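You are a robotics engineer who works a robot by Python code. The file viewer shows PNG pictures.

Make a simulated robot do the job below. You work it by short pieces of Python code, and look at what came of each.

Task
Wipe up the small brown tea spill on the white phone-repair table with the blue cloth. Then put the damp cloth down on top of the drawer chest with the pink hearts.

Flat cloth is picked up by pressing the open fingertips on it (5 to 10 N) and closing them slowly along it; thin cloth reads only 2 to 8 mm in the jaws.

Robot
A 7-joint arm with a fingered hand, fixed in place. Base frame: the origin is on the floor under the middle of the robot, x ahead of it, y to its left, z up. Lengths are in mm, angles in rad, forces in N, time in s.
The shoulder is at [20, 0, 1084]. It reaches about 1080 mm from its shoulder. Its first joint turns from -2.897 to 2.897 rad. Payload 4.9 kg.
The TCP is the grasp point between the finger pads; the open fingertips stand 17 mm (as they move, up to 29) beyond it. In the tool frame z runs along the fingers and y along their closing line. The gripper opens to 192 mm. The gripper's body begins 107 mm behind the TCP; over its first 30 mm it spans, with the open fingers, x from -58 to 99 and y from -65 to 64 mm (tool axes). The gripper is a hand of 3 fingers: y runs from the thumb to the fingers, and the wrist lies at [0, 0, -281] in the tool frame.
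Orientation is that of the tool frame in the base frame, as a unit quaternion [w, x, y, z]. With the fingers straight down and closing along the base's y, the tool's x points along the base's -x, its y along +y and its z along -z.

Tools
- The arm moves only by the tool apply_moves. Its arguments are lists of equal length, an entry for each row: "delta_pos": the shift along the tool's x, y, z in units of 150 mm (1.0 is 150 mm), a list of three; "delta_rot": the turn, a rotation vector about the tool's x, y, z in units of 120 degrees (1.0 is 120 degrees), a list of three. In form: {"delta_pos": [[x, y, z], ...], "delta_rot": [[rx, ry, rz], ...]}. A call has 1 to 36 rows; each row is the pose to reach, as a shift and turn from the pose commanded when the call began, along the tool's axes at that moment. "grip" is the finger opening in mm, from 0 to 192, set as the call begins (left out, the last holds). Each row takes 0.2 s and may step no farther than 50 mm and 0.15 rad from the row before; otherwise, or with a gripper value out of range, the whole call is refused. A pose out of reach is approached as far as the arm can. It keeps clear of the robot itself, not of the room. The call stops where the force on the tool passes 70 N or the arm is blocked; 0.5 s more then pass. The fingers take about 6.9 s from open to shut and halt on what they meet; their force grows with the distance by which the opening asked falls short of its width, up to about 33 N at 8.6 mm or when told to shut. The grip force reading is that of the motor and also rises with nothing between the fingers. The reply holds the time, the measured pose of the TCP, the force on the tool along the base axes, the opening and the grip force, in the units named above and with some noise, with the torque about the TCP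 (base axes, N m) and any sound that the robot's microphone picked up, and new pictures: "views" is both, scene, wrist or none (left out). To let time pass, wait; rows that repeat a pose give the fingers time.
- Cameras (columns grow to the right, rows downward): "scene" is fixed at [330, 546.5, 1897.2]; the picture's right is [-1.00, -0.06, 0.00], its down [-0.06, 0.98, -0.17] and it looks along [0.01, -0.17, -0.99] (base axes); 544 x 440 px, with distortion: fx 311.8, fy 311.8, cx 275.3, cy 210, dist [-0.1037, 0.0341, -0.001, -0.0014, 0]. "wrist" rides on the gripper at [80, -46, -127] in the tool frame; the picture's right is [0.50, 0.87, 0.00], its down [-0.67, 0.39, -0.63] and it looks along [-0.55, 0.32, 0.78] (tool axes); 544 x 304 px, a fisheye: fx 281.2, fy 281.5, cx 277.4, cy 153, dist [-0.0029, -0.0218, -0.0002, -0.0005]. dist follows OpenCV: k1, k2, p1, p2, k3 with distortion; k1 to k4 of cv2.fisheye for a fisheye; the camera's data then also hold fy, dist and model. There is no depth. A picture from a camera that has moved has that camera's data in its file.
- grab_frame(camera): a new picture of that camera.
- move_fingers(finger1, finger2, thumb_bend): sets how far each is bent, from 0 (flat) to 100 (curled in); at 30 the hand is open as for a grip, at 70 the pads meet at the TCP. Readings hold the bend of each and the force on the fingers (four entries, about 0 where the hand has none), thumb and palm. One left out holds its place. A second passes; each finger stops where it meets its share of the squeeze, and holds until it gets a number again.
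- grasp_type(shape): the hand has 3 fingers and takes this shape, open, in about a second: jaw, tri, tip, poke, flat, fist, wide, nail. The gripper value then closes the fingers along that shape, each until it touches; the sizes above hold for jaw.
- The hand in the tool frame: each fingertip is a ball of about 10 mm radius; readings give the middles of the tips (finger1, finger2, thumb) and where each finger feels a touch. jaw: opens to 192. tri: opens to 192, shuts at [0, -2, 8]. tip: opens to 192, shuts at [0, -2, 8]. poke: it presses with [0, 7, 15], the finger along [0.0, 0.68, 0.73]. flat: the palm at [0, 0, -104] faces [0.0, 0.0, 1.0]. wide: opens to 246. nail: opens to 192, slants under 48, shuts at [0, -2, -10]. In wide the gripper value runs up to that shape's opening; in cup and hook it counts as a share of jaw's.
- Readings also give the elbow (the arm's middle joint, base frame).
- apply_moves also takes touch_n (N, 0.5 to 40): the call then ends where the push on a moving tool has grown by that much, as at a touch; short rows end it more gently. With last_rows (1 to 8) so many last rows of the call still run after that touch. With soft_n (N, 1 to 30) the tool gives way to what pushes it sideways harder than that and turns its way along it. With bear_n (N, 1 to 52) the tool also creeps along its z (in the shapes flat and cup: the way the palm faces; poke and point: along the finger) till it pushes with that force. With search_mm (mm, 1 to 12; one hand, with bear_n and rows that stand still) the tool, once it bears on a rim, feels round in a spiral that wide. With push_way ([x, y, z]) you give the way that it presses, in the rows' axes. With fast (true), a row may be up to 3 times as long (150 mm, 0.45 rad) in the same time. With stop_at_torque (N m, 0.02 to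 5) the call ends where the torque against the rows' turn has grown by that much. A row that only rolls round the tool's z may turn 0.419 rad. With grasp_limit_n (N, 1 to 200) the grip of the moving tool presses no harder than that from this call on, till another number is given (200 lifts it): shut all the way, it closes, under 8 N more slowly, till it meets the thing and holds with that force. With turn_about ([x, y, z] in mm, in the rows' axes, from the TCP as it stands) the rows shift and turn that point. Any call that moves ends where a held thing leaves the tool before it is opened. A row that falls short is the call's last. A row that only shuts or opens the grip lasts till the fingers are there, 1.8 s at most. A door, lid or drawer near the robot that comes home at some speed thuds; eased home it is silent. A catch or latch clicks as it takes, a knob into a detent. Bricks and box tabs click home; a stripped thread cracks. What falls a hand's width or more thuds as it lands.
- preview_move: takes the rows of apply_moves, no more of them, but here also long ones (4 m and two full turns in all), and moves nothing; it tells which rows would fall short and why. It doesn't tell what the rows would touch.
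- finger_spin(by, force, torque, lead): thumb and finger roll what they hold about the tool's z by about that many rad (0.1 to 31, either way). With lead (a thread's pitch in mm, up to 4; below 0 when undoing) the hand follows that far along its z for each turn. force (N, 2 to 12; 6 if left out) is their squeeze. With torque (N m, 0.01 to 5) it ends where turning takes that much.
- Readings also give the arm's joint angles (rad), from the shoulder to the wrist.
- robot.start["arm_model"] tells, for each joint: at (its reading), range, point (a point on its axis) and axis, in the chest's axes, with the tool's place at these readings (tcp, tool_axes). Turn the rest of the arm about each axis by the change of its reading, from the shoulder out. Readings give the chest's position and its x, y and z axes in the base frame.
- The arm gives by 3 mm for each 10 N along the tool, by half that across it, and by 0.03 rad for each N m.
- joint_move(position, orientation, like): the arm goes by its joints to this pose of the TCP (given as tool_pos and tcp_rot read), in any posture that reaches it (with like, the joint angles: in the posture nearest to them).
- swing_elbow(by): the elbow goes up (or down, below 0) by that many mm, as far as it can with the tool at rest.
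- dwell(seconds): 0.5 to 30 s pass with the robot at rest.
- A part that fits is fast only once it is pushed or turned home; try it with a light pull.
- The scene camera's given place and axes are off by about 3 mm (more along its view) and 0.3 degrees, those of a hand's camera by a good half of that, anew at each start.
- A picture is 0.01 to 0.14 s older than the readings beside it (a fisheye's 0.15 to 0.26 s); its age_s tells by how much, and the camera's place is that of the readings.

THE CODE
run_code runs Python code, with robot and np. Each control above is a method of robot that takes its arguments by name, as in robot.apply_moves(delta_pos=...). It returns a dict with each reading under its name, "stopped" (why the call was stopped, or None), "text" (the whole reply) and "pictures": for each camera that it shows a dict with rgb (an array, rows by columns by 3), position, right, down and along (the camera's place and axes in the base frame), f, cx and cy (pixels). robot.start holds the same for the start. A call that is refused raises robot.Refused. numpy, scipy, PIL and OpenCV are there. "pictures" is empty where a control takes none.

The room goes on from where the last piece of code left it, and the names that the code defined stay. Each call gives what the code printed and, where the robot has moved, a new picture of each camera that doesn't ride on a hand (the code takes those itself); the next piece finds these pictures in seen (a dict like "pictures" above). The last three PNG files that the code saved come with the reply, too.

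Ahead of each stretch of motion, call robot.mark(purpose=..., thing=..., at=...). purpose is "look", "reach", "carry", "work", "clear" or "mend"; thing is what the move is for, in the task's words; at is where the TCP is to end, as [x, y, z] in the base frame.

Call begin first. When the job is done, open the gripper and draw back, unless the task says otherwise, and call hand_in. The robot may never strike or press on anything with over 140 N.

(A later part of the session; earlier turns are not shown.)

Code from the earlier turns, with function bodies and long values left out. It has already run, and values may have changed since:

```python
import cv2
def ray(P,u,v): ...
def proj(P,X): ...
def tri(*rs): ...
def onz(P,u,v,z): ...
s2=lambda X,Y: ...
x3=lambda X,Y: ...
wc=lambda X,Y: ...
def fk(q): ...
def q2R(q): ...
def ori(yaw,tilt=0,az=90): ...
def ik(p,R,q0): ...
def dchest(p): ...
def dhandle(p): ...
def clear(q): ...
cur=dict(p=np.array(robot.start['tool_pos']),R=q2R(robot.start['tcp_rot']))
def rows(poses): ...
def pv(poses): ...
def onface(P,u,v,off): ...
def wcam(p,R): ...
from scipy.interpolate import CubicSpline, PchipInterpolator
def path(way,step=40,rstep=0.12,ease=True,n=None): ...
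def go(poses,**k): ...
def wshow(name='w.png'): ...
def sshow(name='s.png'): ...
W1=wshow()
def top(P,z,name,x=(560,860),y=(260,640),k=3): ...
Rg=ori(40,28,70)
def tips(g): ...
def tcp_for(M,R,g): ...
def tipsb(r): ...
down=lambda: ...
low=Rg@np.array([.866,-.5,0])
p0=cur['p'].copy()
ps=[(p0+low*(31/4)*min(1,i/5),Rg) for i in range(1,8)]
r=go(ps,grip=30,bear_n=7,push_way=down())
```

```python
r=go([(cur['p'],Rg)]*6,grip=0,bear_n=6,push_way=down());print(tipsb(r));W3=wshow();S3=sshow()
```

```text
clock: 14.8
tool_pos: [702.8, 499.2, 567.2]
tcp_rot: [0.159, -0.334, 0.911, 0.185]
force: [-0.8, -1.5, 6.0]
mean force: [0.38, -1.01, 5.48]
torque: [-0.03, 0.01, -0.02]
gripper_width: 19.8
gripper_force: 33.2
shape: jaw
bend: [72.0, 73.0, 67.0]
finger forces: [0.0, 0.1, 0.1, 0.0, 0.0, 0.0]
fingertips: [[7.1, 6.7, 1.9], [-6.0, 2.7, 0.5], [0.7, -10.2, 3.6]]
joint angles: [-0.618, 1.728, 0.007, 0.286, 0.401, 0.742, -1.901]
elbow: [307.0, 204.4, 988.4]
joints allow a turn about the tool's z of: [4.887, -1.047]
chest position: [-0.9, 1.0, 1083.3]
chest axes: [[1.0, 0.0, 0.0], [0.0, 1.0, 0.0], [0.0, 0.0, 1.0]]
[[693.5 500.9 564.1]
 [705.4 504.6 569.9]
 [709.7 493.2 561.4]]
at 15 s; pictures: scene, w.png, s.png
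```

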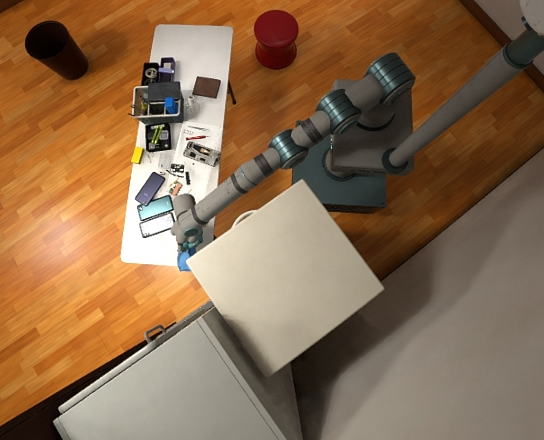

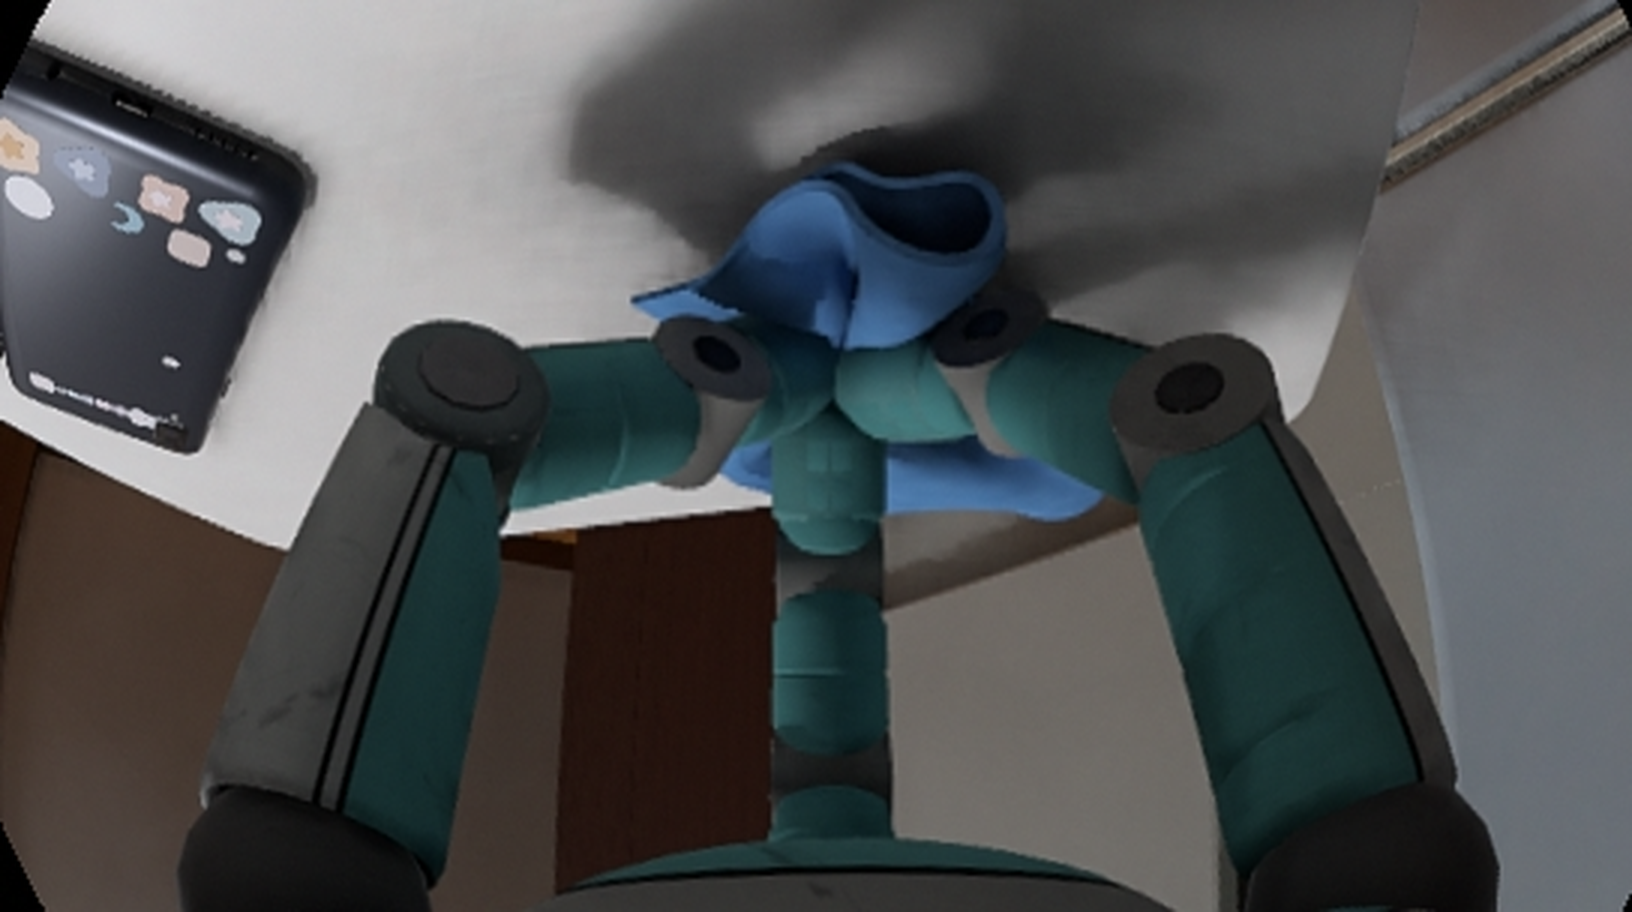

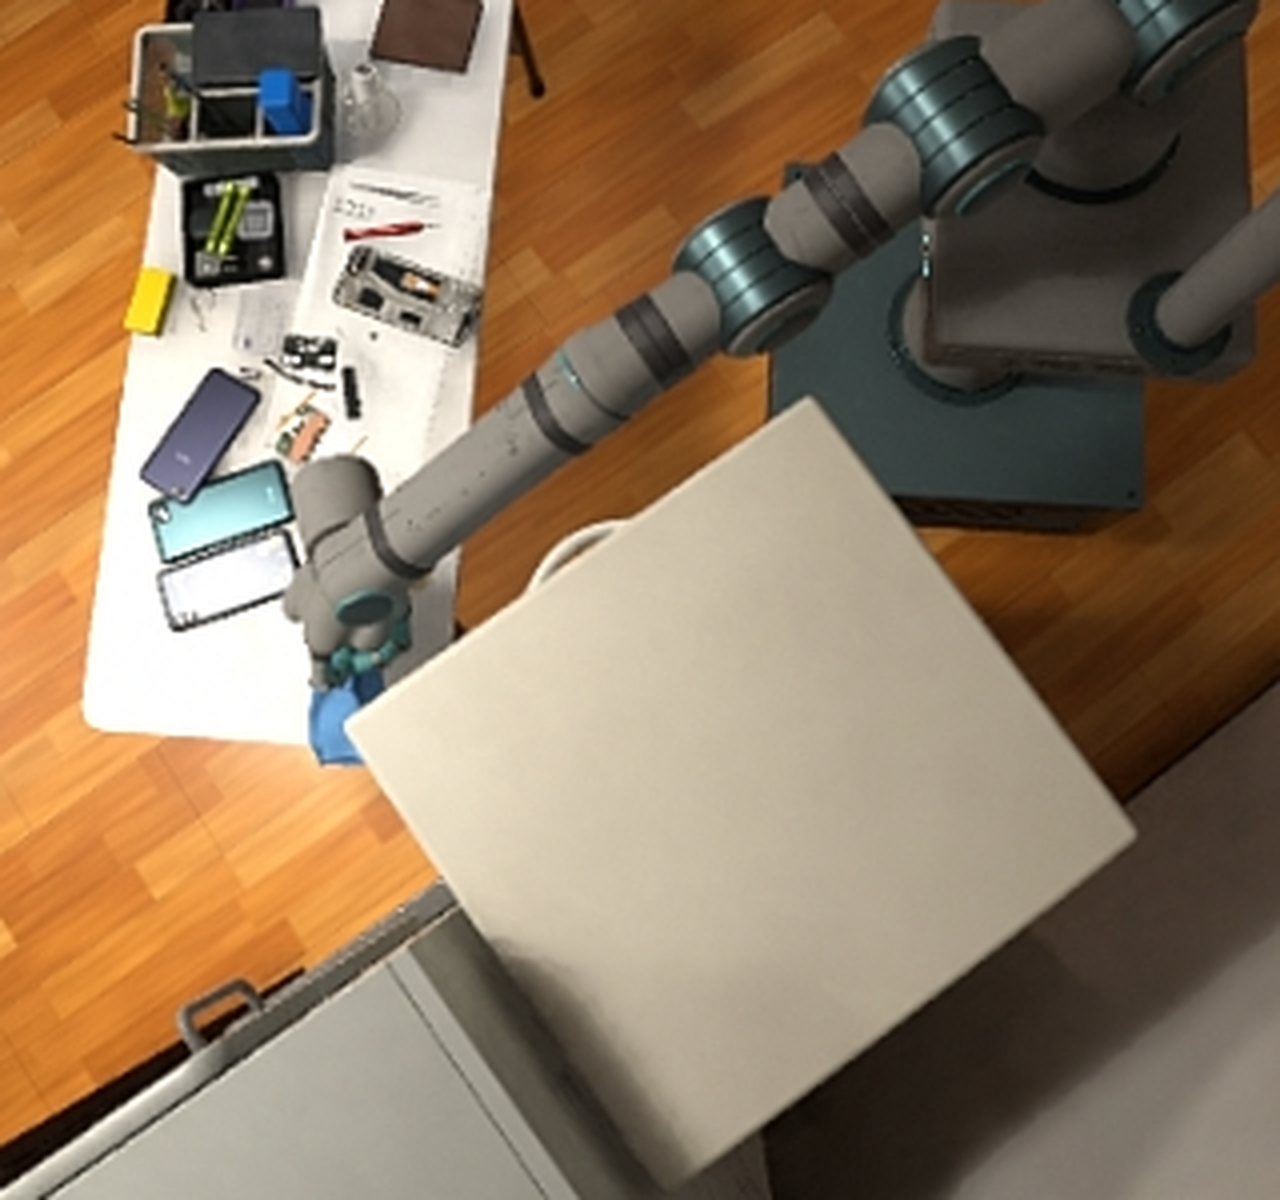

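```python
Rw=ori(40,20,72)
qq=np.array(r['joint angles'])
for p in [(620,440,565),(660,440,565),(620,330,565),(680,330,565)]:
    q,e=ik(np.array(p,float),Rw,qq);print(p,round(e,1),np.min(clear(q)[0],0))
robot.mark(purpose='carry',thing='blue cloth',at=[660,440,580])
ps=path([((698,492,583),Rg),((680,466,588),ori(40,24,71)),((660,442,582),Rw)],step=14,rstep=.05)
r=go(ps);print(tipsb(r));W4=wshow();S4=sshow()
```

```text
(620, 440, 565) 0.0 [96 61]
(660, 440, 565) 0.0 [111  83]
(620, 330, 565) 0.0 [171 149]
(680, 330, 565) 0.0 [182 176]
clock: 17.7
tool_pos: [656.5, 440.8, 579.4]
tcp_rot: [0.11, -0.335, 0.926, 0.136]
force: [-0.3, -0.6, 0.1]
torque: [-0.01, -0.01, 0.0]
gripper_width: 14.0
gripper_force: 14.9
shape: jaw
bend: [71.0, 72.0, 67.0]
finger forces: [0.0, 0.0, 0.0, 0.1, 0.0, 0.1]
fingertips: [[7.1, 5.1, 4.1], [-7.6, 1.9, 2.0], [-0.1, -10.8, 4.8]]
joint angles: [-0.616, 1.304, 0.271, 0.668, 0.342, 0.641, -1.899]
elbow: [310.6, 204.2, 1092.9]
joints allow a turn about the tool's z of: [4.887, -1.047]
chest position: [-0.8, 1.1, 1083.3]
chest axes: [[1.0, 0.0, -0.0001], [0.0, 1.0, -0.0001], [0.0001, 0.0001, 1.0]]
[[648.3 441.7 574.4]
 [661.2 447.3 580.1]
 [664.1 434.4 573. ]]
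at 18 s; pictures: scene, w.png, s.png
```

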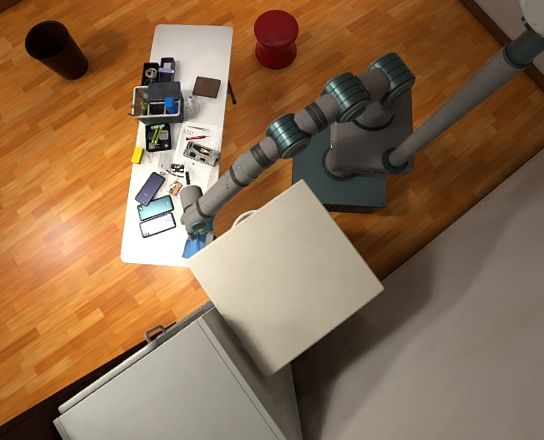

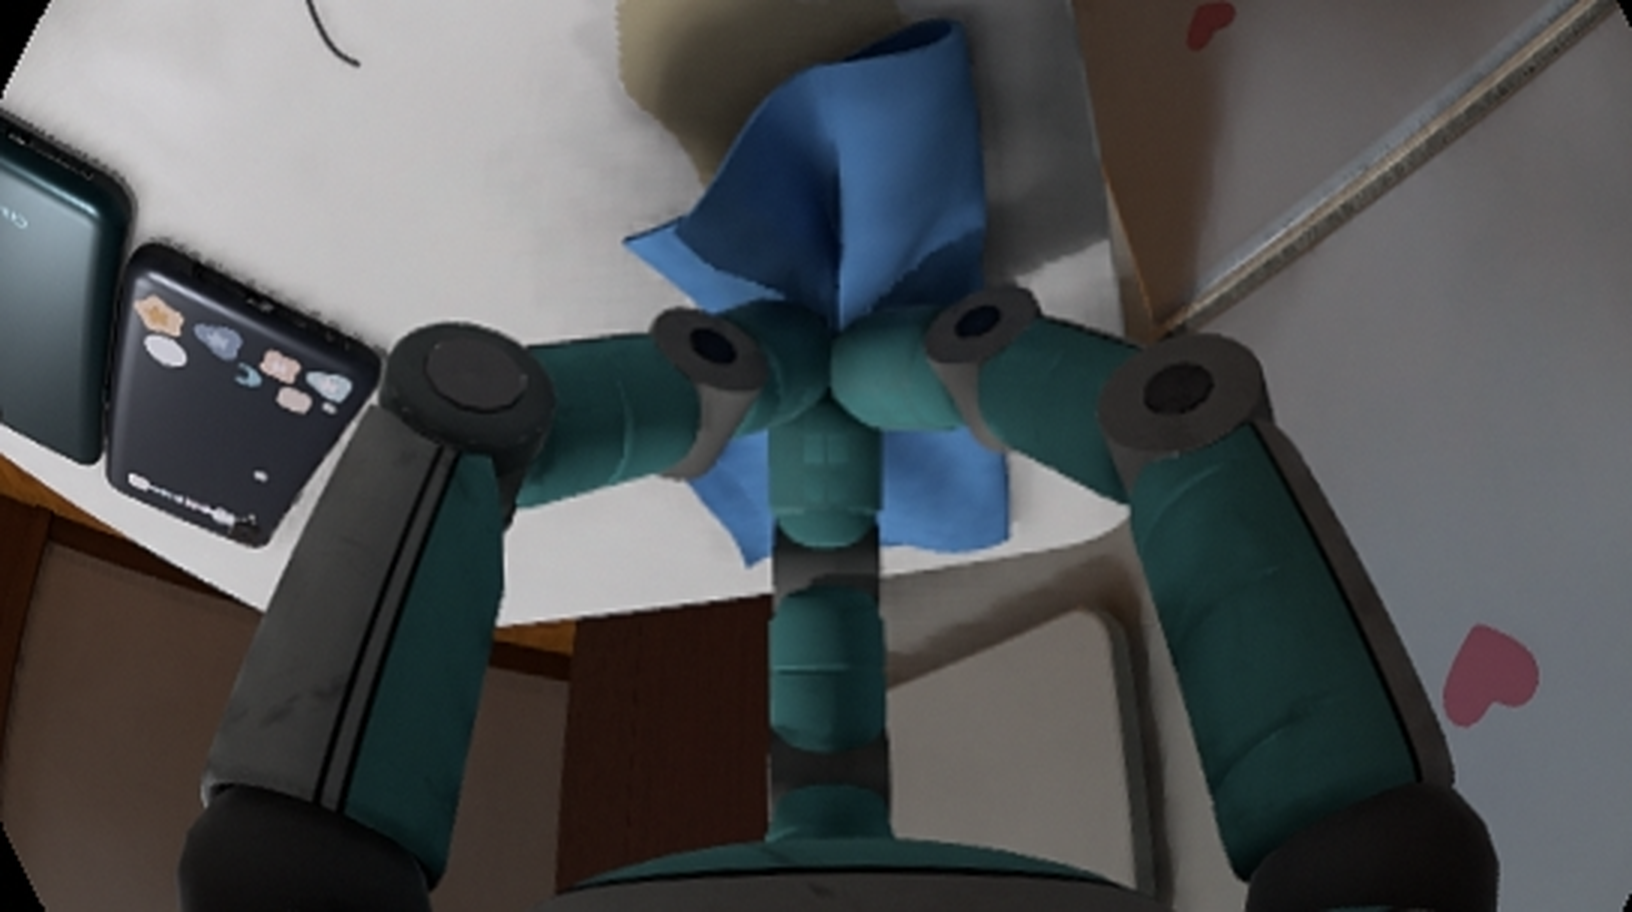

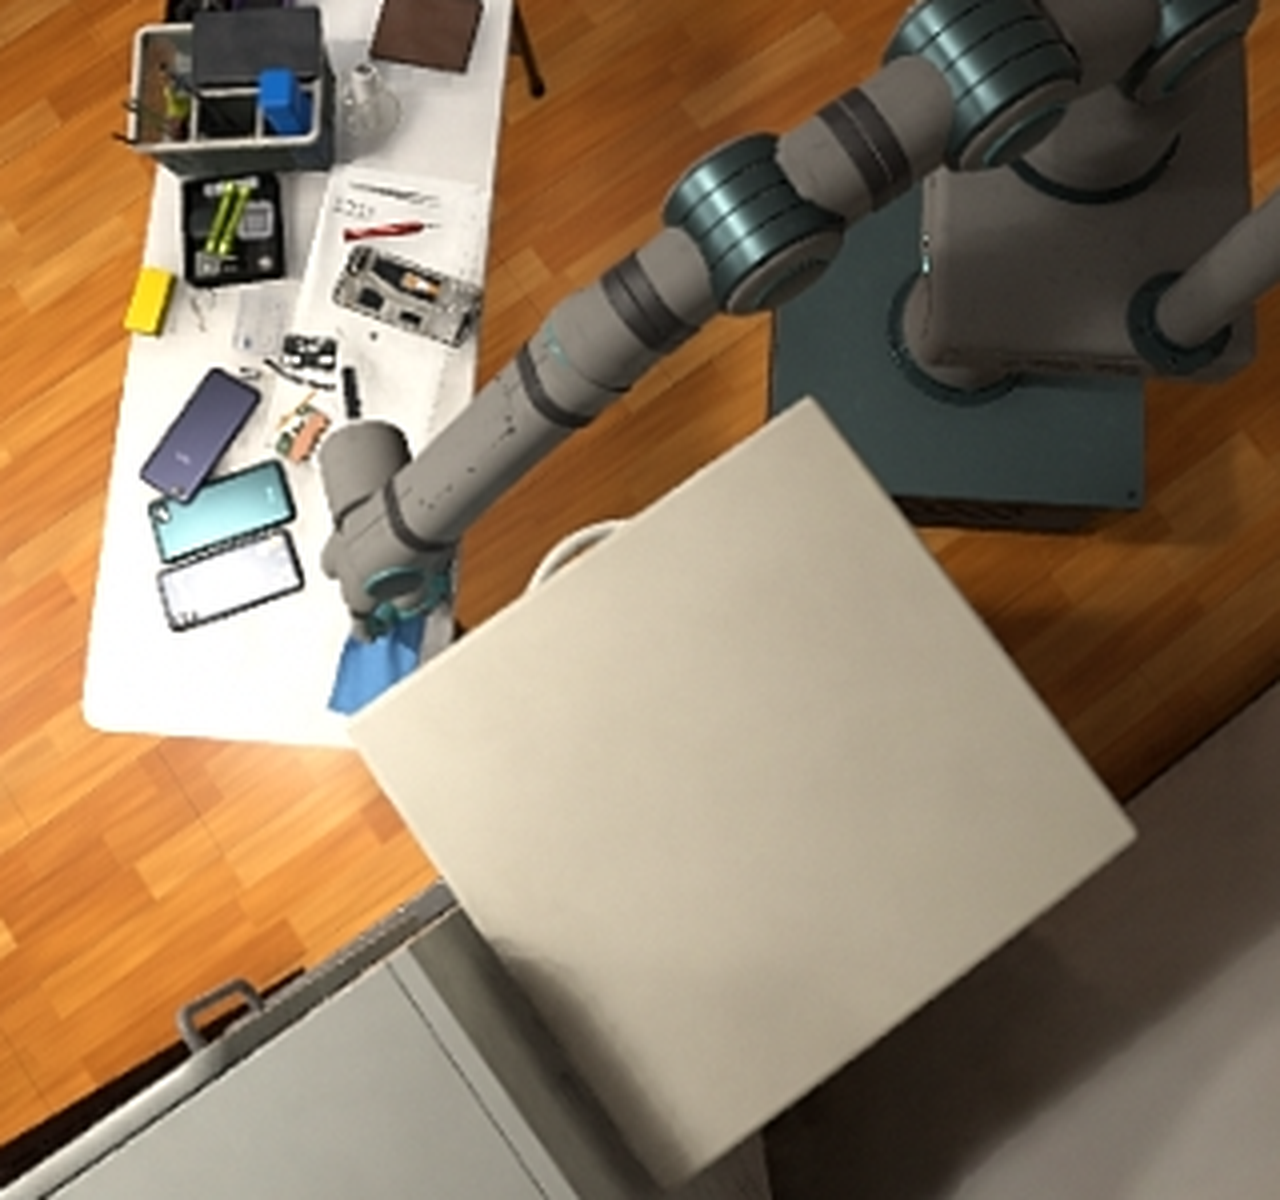

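```python
cur['p']=np.array([657.,441,579.6])
robot.mark(purpose='work',thing='tea spill',at=[638,440,568])
r=go([(np.array([657,438,575.]),Rw),(np.array([657,435,571.5]),Rw),(np.array([657,433,569.]),Rw)]);print(tipsb(r))
def poly(pts,z,R,step=8):
    P=np.array([cur['p'][:2]]+list(pts),float);s=np.r_[0,np.cumsum(np.linalg.norm(np.diff(P,axis=0),axis=1))]
    f=PchipInterpolator(s,P);n=int(np.ceil(s[-1]/step))
    return [(np.r_[f(x),z],R) for x in np.linspace(0,s[-1],n+1)[1:]]
ps=poly([(658,400),(658,358),(648,346),(638,358),(637,400),(638,440)],cur['p'][2],Rw,7)
r=go(ps,bear_n=5,push_way=down());print(tipsb(r));W5=wshow();S5=sshow()
```

```text
clock: 18.8
tool_pos: [658.0, 433.7, 568.2]
tcp_rot: [0.11, -0.335, 0.926, 0.136]
force: [0.0, -0.1, 2.4]
torque: [-0.01, 0.02, -0.01]
gripper_width: 13.7
gripper_force: 26.5
shape: jaw
bend: [72.0, 72.0, 68.0]
finger forces: [0.1, 0.1, 0.0, 0.0, 0.1, 0.1]
fingertips: [[7.1, 5.0, 2.4], [-7.6, 1.9, 2.0], [-0.7, -10.8, 3.8]]
joint angles: [-0.606, 1.319, 0.272, 0.66, 0.351, 0.632, -1.918]
elbow: [312.3, 200.1, 1086.3]
joints allow a turn about the tool's z of: [4.887, -1.047]
chest position: [-0.8, 1.1, 1083.3]
chest axes: [[1.0, 0.0, 0.0], [0.0, 1.0, -0.0001], [0.0, 0.0001, 1.0]]
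[[649.7 434.  564.7]
 [662.7 440.2 568.9]
 [666.  427.4 562.9]]
clock: 24.6
tool_pos: [638.1, 439.4, 568.8]
tcp_rot: [0.11, -0.335, 0.926, 0.135]
force: [0.7, -2.2, 5.0]
torque: [-0.05, 0.0, 0.03]
gripper_width: 13.1
gripper_force: 33.5
shape: jaw
bend: [72.0, 72.0, 68.0]
finger forces: [0.1, 0.0, 0.0, 0.1, 0.1, 0.0]
fingertips: [[6.0, 3.8, 2.2], [-7.6, 1.9, 2.0], [0.0, -9.0, 4.2]]
joint angles: [-0.63, 1.258, 0.316, 0.717, 0.358, 0.588, -1.908]
elbow: [305.5, 205.7, 1097.9]
joints allow a turn about the tool's z of: [4.887, -1.047]
chest position: [-0.9, 1.0, 1083.3]
chest axes: [[1.0, 0.0, 0.0], [0.0, 1.0, 0.0], [0.0, 0.0, 1.0]]
[[631.4 439.4 565.6]
 [642.8 445.9 569.5]
 [644.4 434.1 563.3]]
at 25 s; pictures: scene, w.png, s.png
```

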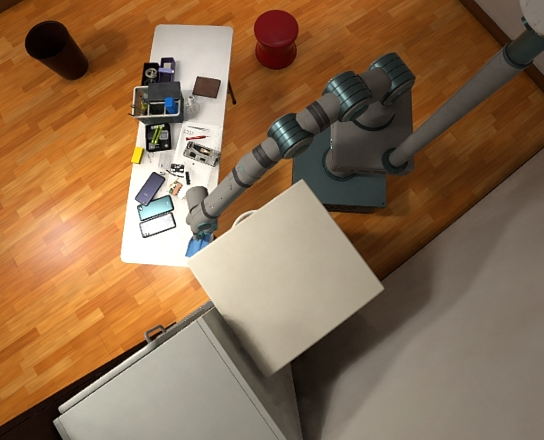

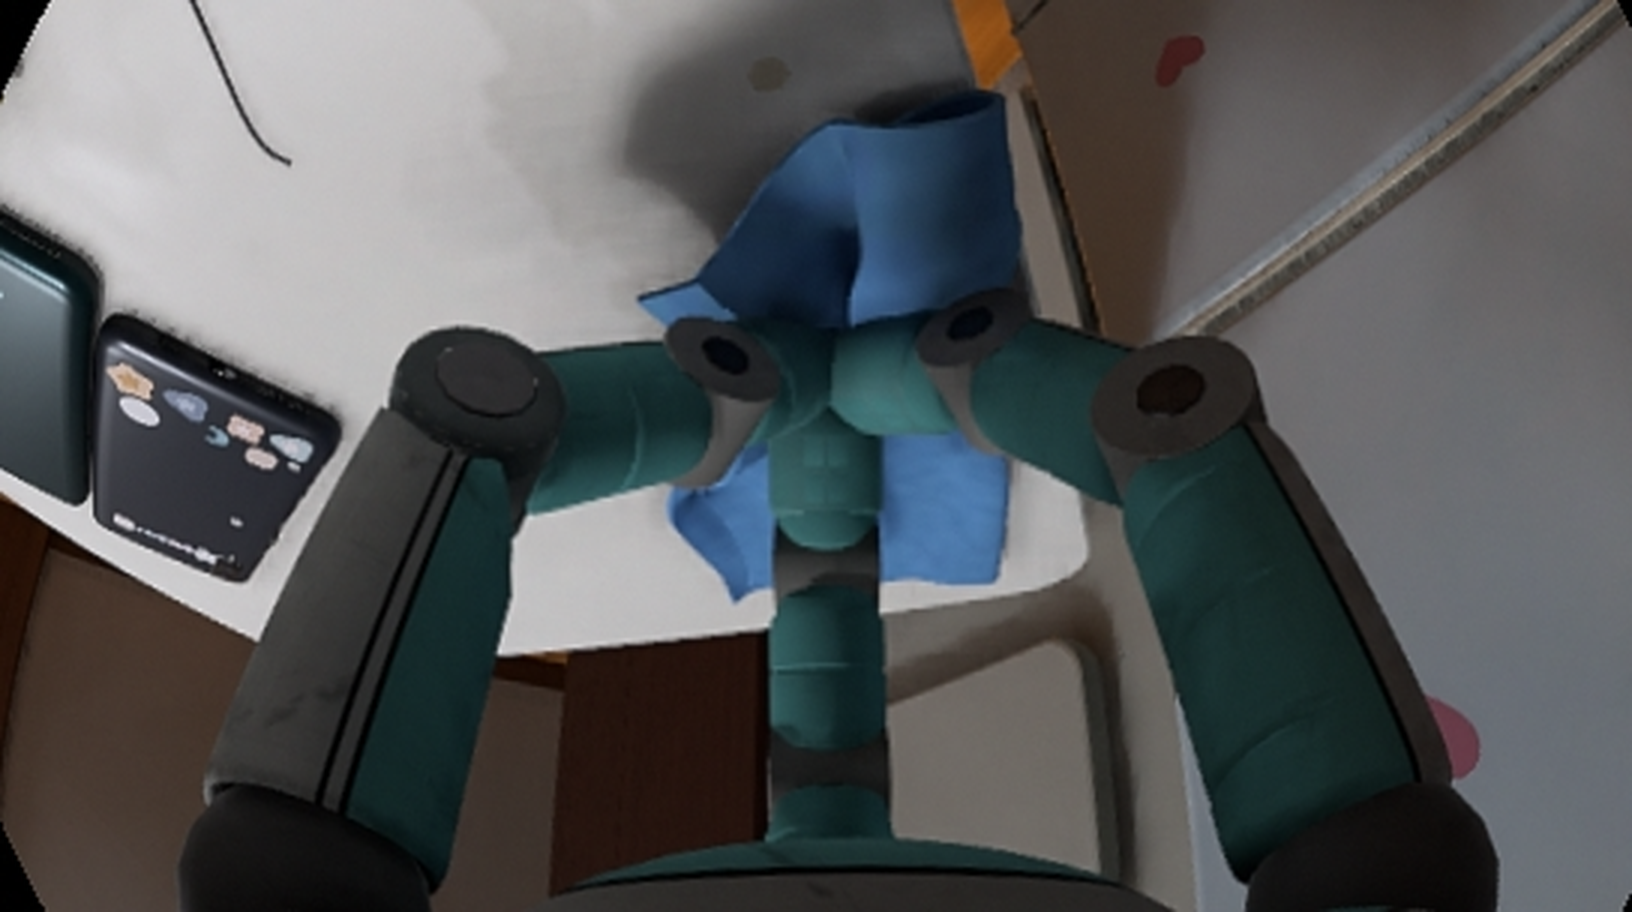

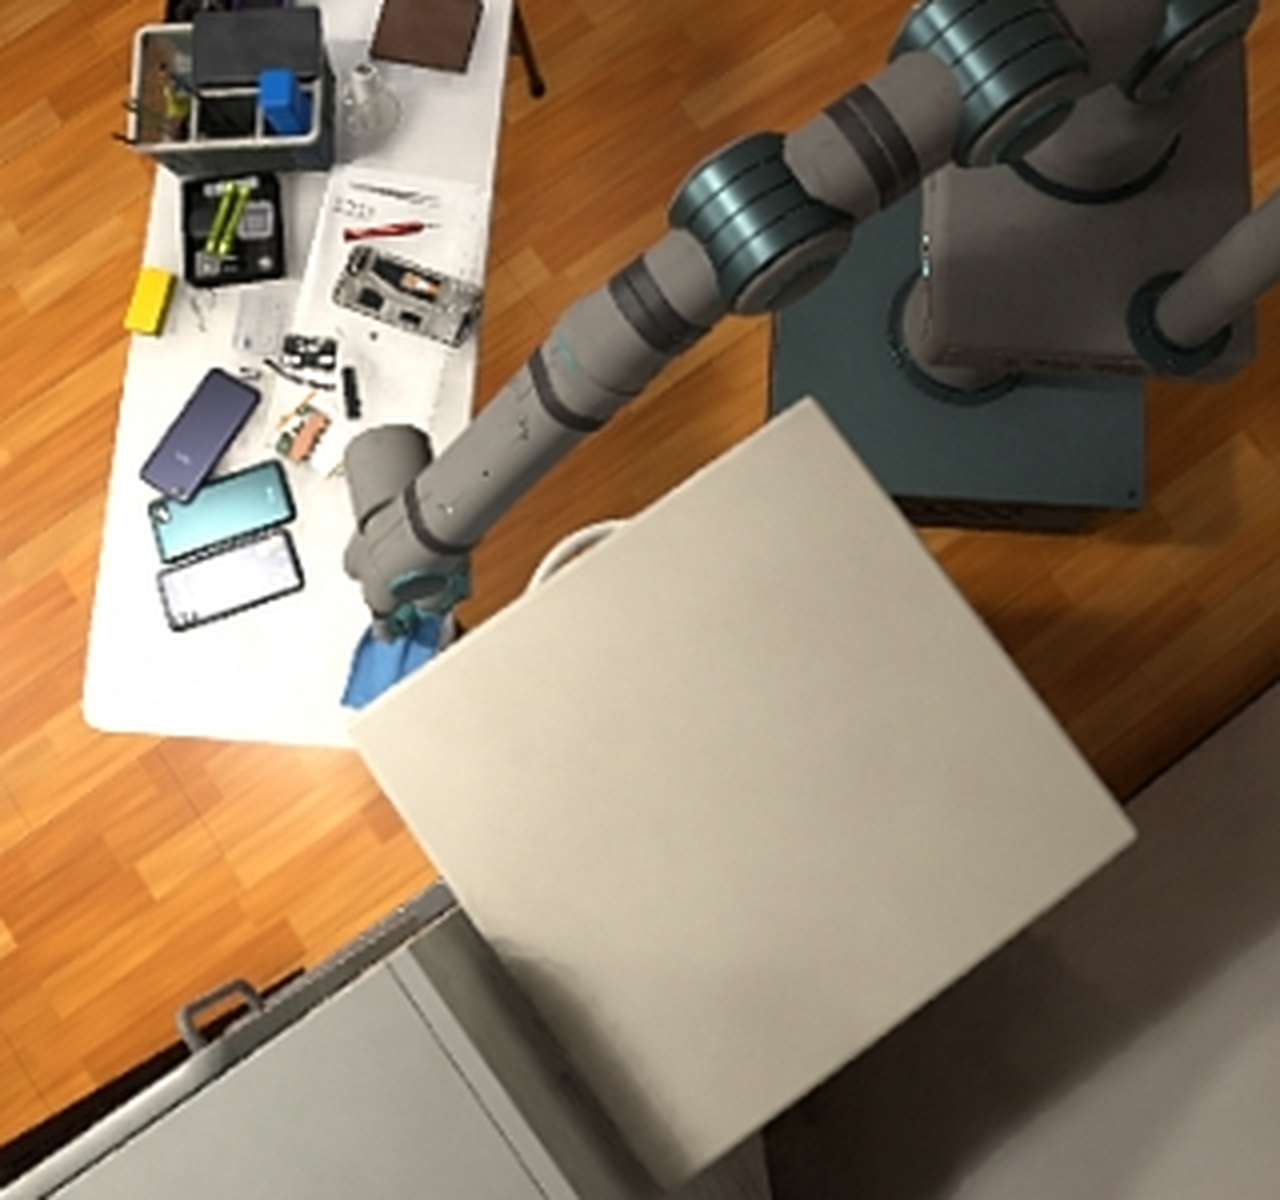

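```python
print(onz(W5,*x3(769,73),551),onz(W5,*x3(490,170),551),onz(W5,*x3(480,30),551),onz(W5,*x3(550,320),551))
def avg(cam,n=8):
    Ps=[robot.grab_frame(camera=cam)['pictures'][cam] for _ in range(n)];P=dict(Ps[0]);P['rgb']=np.mean([p['rgb'] for p in Ps],0).round().astype(np.uint8);P['f32']=np.mean([p['rgb'] for p in Ps],0);return P
def chroma(P):
    a=cv2.GaussianBlur(P.get('f32',P['rgb']).astype(np.float32),(0,0),1);c=(a[...,0]-a[...,2])/(a.mean(2)+5)
    Q=dict(P);Q['rgb']=np.repeat(np.clip(80+c*1500,0,255).astype(np.uint8)[...,None],3,2);return Q
W5=avg('wrist')
top(W5,551,'t1.png',x=(580,760),y=(320,480),k=5);top(chroma(W5),551,'t2.png',x=(580,760),y=(320,480),k=5);top(W1,551,'t3.png',x=(580,760),y=(320,480),k=5)
```

```text
[625.7 378.2 551. ] [675.8 376.1 551. ] [660.8 352.5 551. ] [689.  413.4 551. ]
at 25 s; pictures: t1.png, t2.png, t3.png
```

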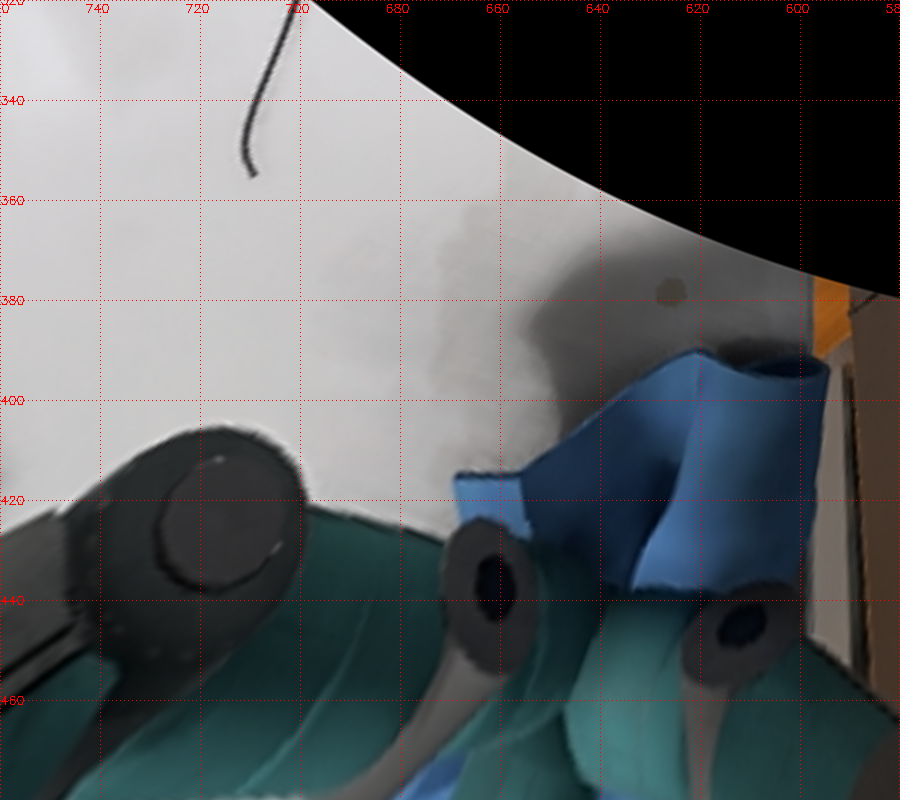

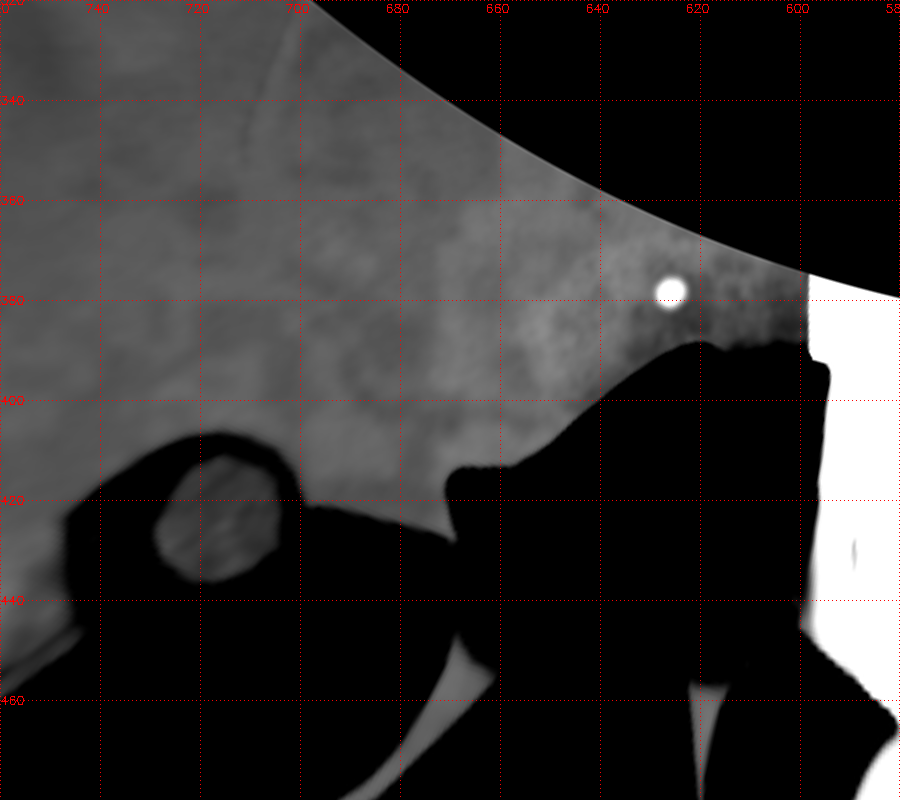

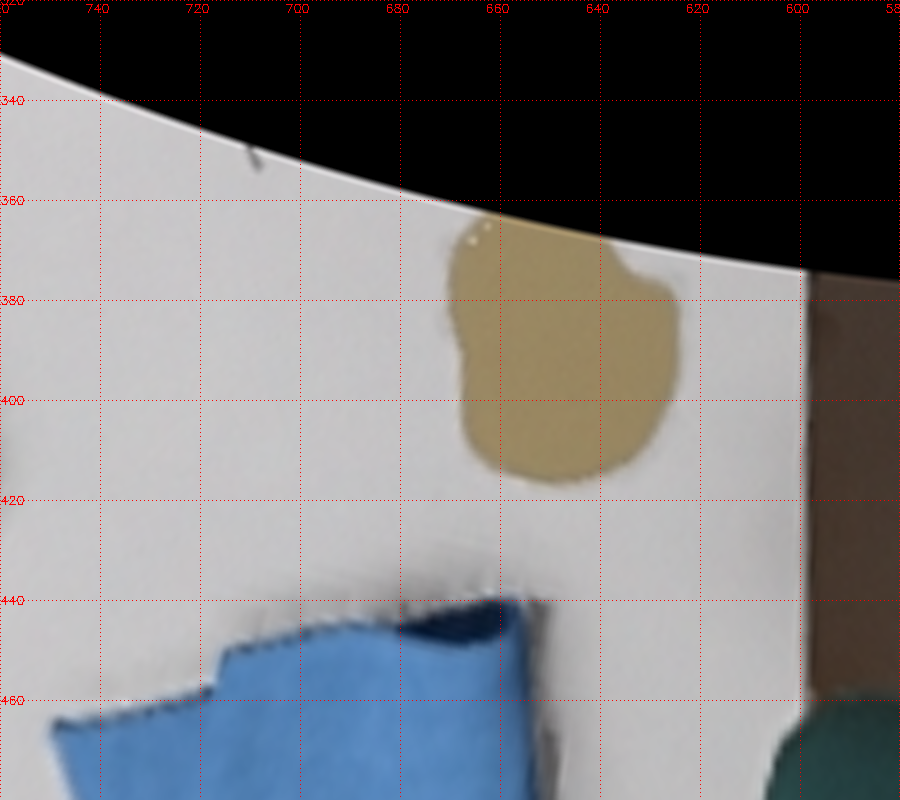

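```python
robot.mark(purpose='work',thing='tea spill',at=[650,445,568])
ps=poly([(624,418),(621,395),(621,366),(634,348),(650,358),(652,400),(650,445)],cur['p'][2],Rw,7)
r=go(ps,bear_n=5,push_way=down());print(tipsb(r));wshow()
W6=avg('wrist')
top(W6,551,'t1.png',x=(580,760),y=(320,480),k=5);top(chroma(W6),551,'t2.png',x=(580,760),y=(320,480),k=5)
```

```text
clock: 31.0
tool_pos: [649.4, 444.5, 568.7]
tcp_rot: [0.11, -0.335, 0.926, 0.135]
force: [0.4, -2.2, 4.5]
torque: [-0.02, 0.0, 0.0]
gripper_width: 13.1
gripper_force: 32.9
shape: jaw
bend: [72.0, 72.0, 68.0]
finger forces: [0.0, 0.1, 0.0, 0.0, 0.0, 0.0]
fingertips: [[6.0, 3.8, 2.2], [-7.6, 1.9, 2.0], [0.0, -9.0, 4.2]]
joint angles: [-0.627, 1.314, 0.288, 0.648, 0.339, 0.628, -1.887]
elbow: [306.9, 208.8, 1083.1]
joints allow a turn about the tool's z of: [4.887, -1.047]
chest position: [-0.9, 1.0, 1083.3]
chest axes: [[1.0, 0.0, 0.0], [0.0, 1.0, 0.0], [0.0, 0.0, 1.0]]
[[642.7 444.5 565.5]
 [654.1 451.  569.4]
 [655.7 439.2 563.2]]
at 31 s; pictures: scene, w.png, t1.png, t2.png
```

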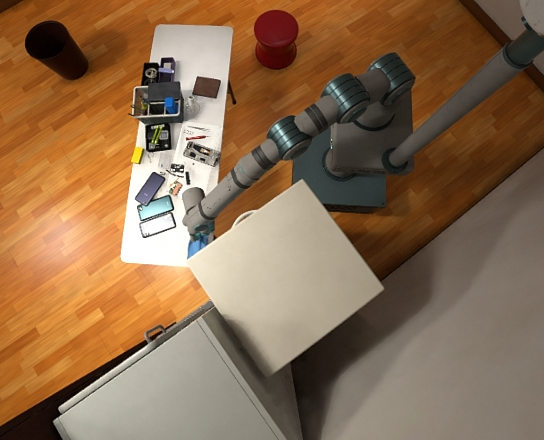

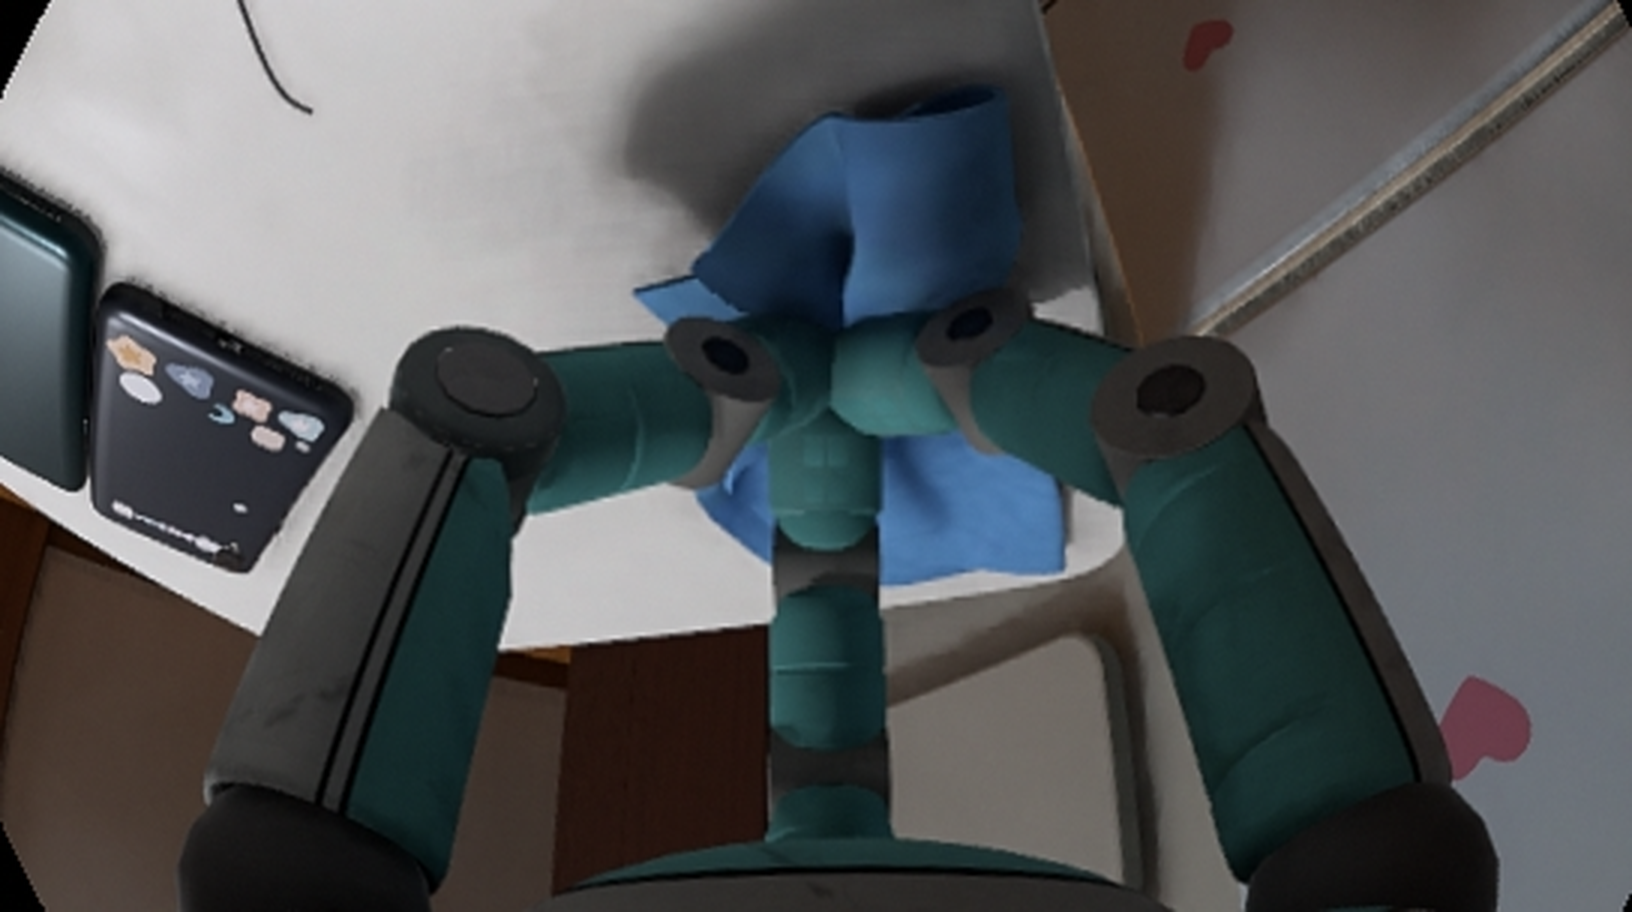

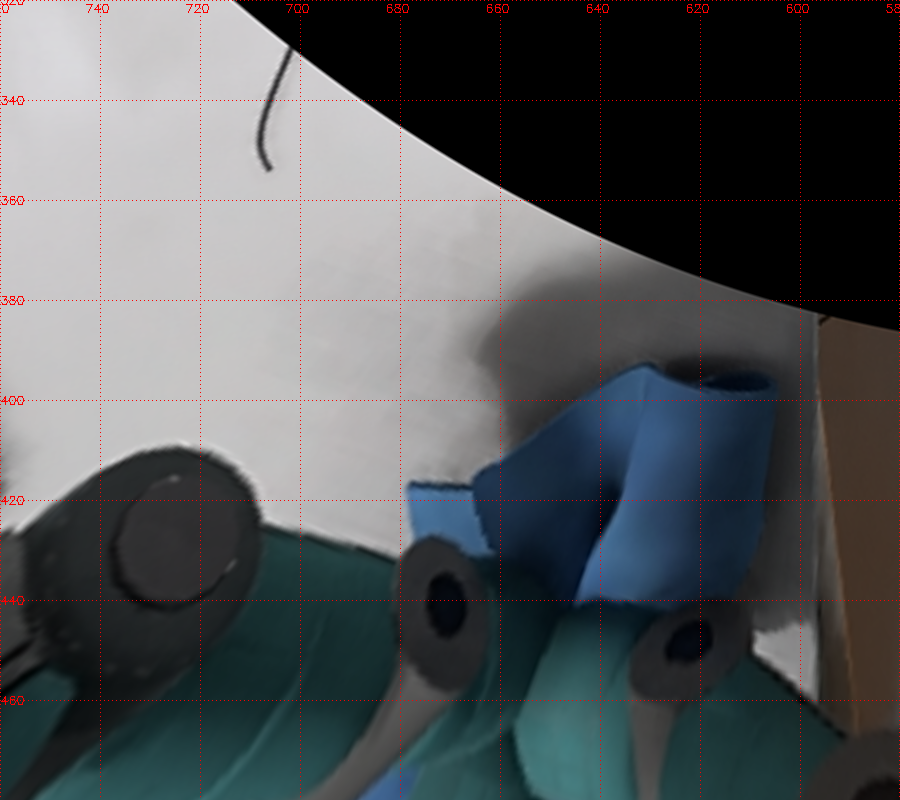

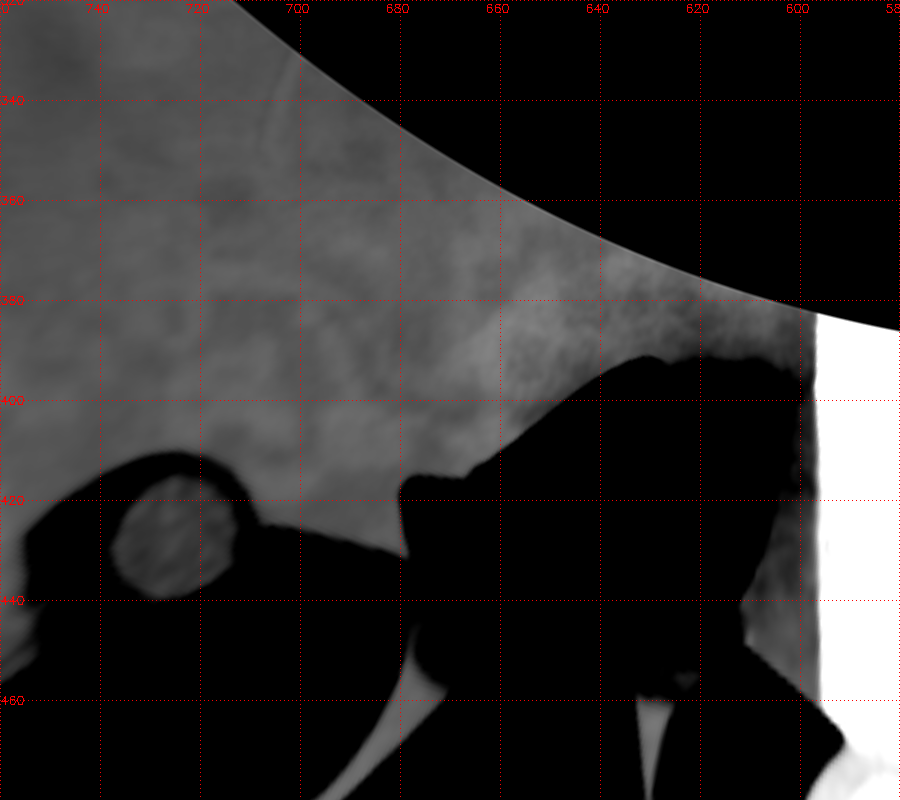

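```python
robot.mark(purpose='carry',thing='damp blue cloth',at=[320,530,1035])
ps=path([((652,438,610),Rw),((670,400,700),ori(42,18,72)),((685,350,810),ori(45,14,72))],step=30)
r=go(ps);wshow();
W7=avg('wrist');S7=avg('scene')
top(W7,552,'t1.png',x=(560,800),y=(280,600),k=3);top(S7,552,'t2.png',x=(560,800),y=(280,600),k=3)
```

```text
clock: 32.1
tool_pos: [652.2, 437.9, 610.0]
tcp_rot: [0.11, -0.336, 0.926, 0.136]
force: [-0.5, -0.2, -0.3]
torque: [0.0, -0.02, 0.0]
gripper_width: 2.8
gripper_force: 0.1
shape: jaw
bend: [70.0, 69.0, 70.0]
finger forces: [0.1, 0.0, 0.1, 0.1, 0.1, 0.0]
fingertips: [[9.5, 5.3, 6.8], [-9.9, 5.8, 7.5], [0.2, -11.0, 7.2]]
joint angles: [-0.616, 1.185, 0.319, 0.737, 0.342, 0.641, -1.899]
elbow: [307.6, 200.3, 1124.1]
joints allow a turn about the tool's z of: [4.887, -1.047]
chest position: [-0.8, 1.1, 1083.3]
chest axes: [[1.0, 0.0, -0.0001], [0.0, 1.0, -0.0001], [0.0001, 0.0001, 1.0]]
stopped in row 4: the held thing left the tool; the commanded pose is now the measured one
at 32 s; pictures: scene, w.png, t1.png, t2.png
```

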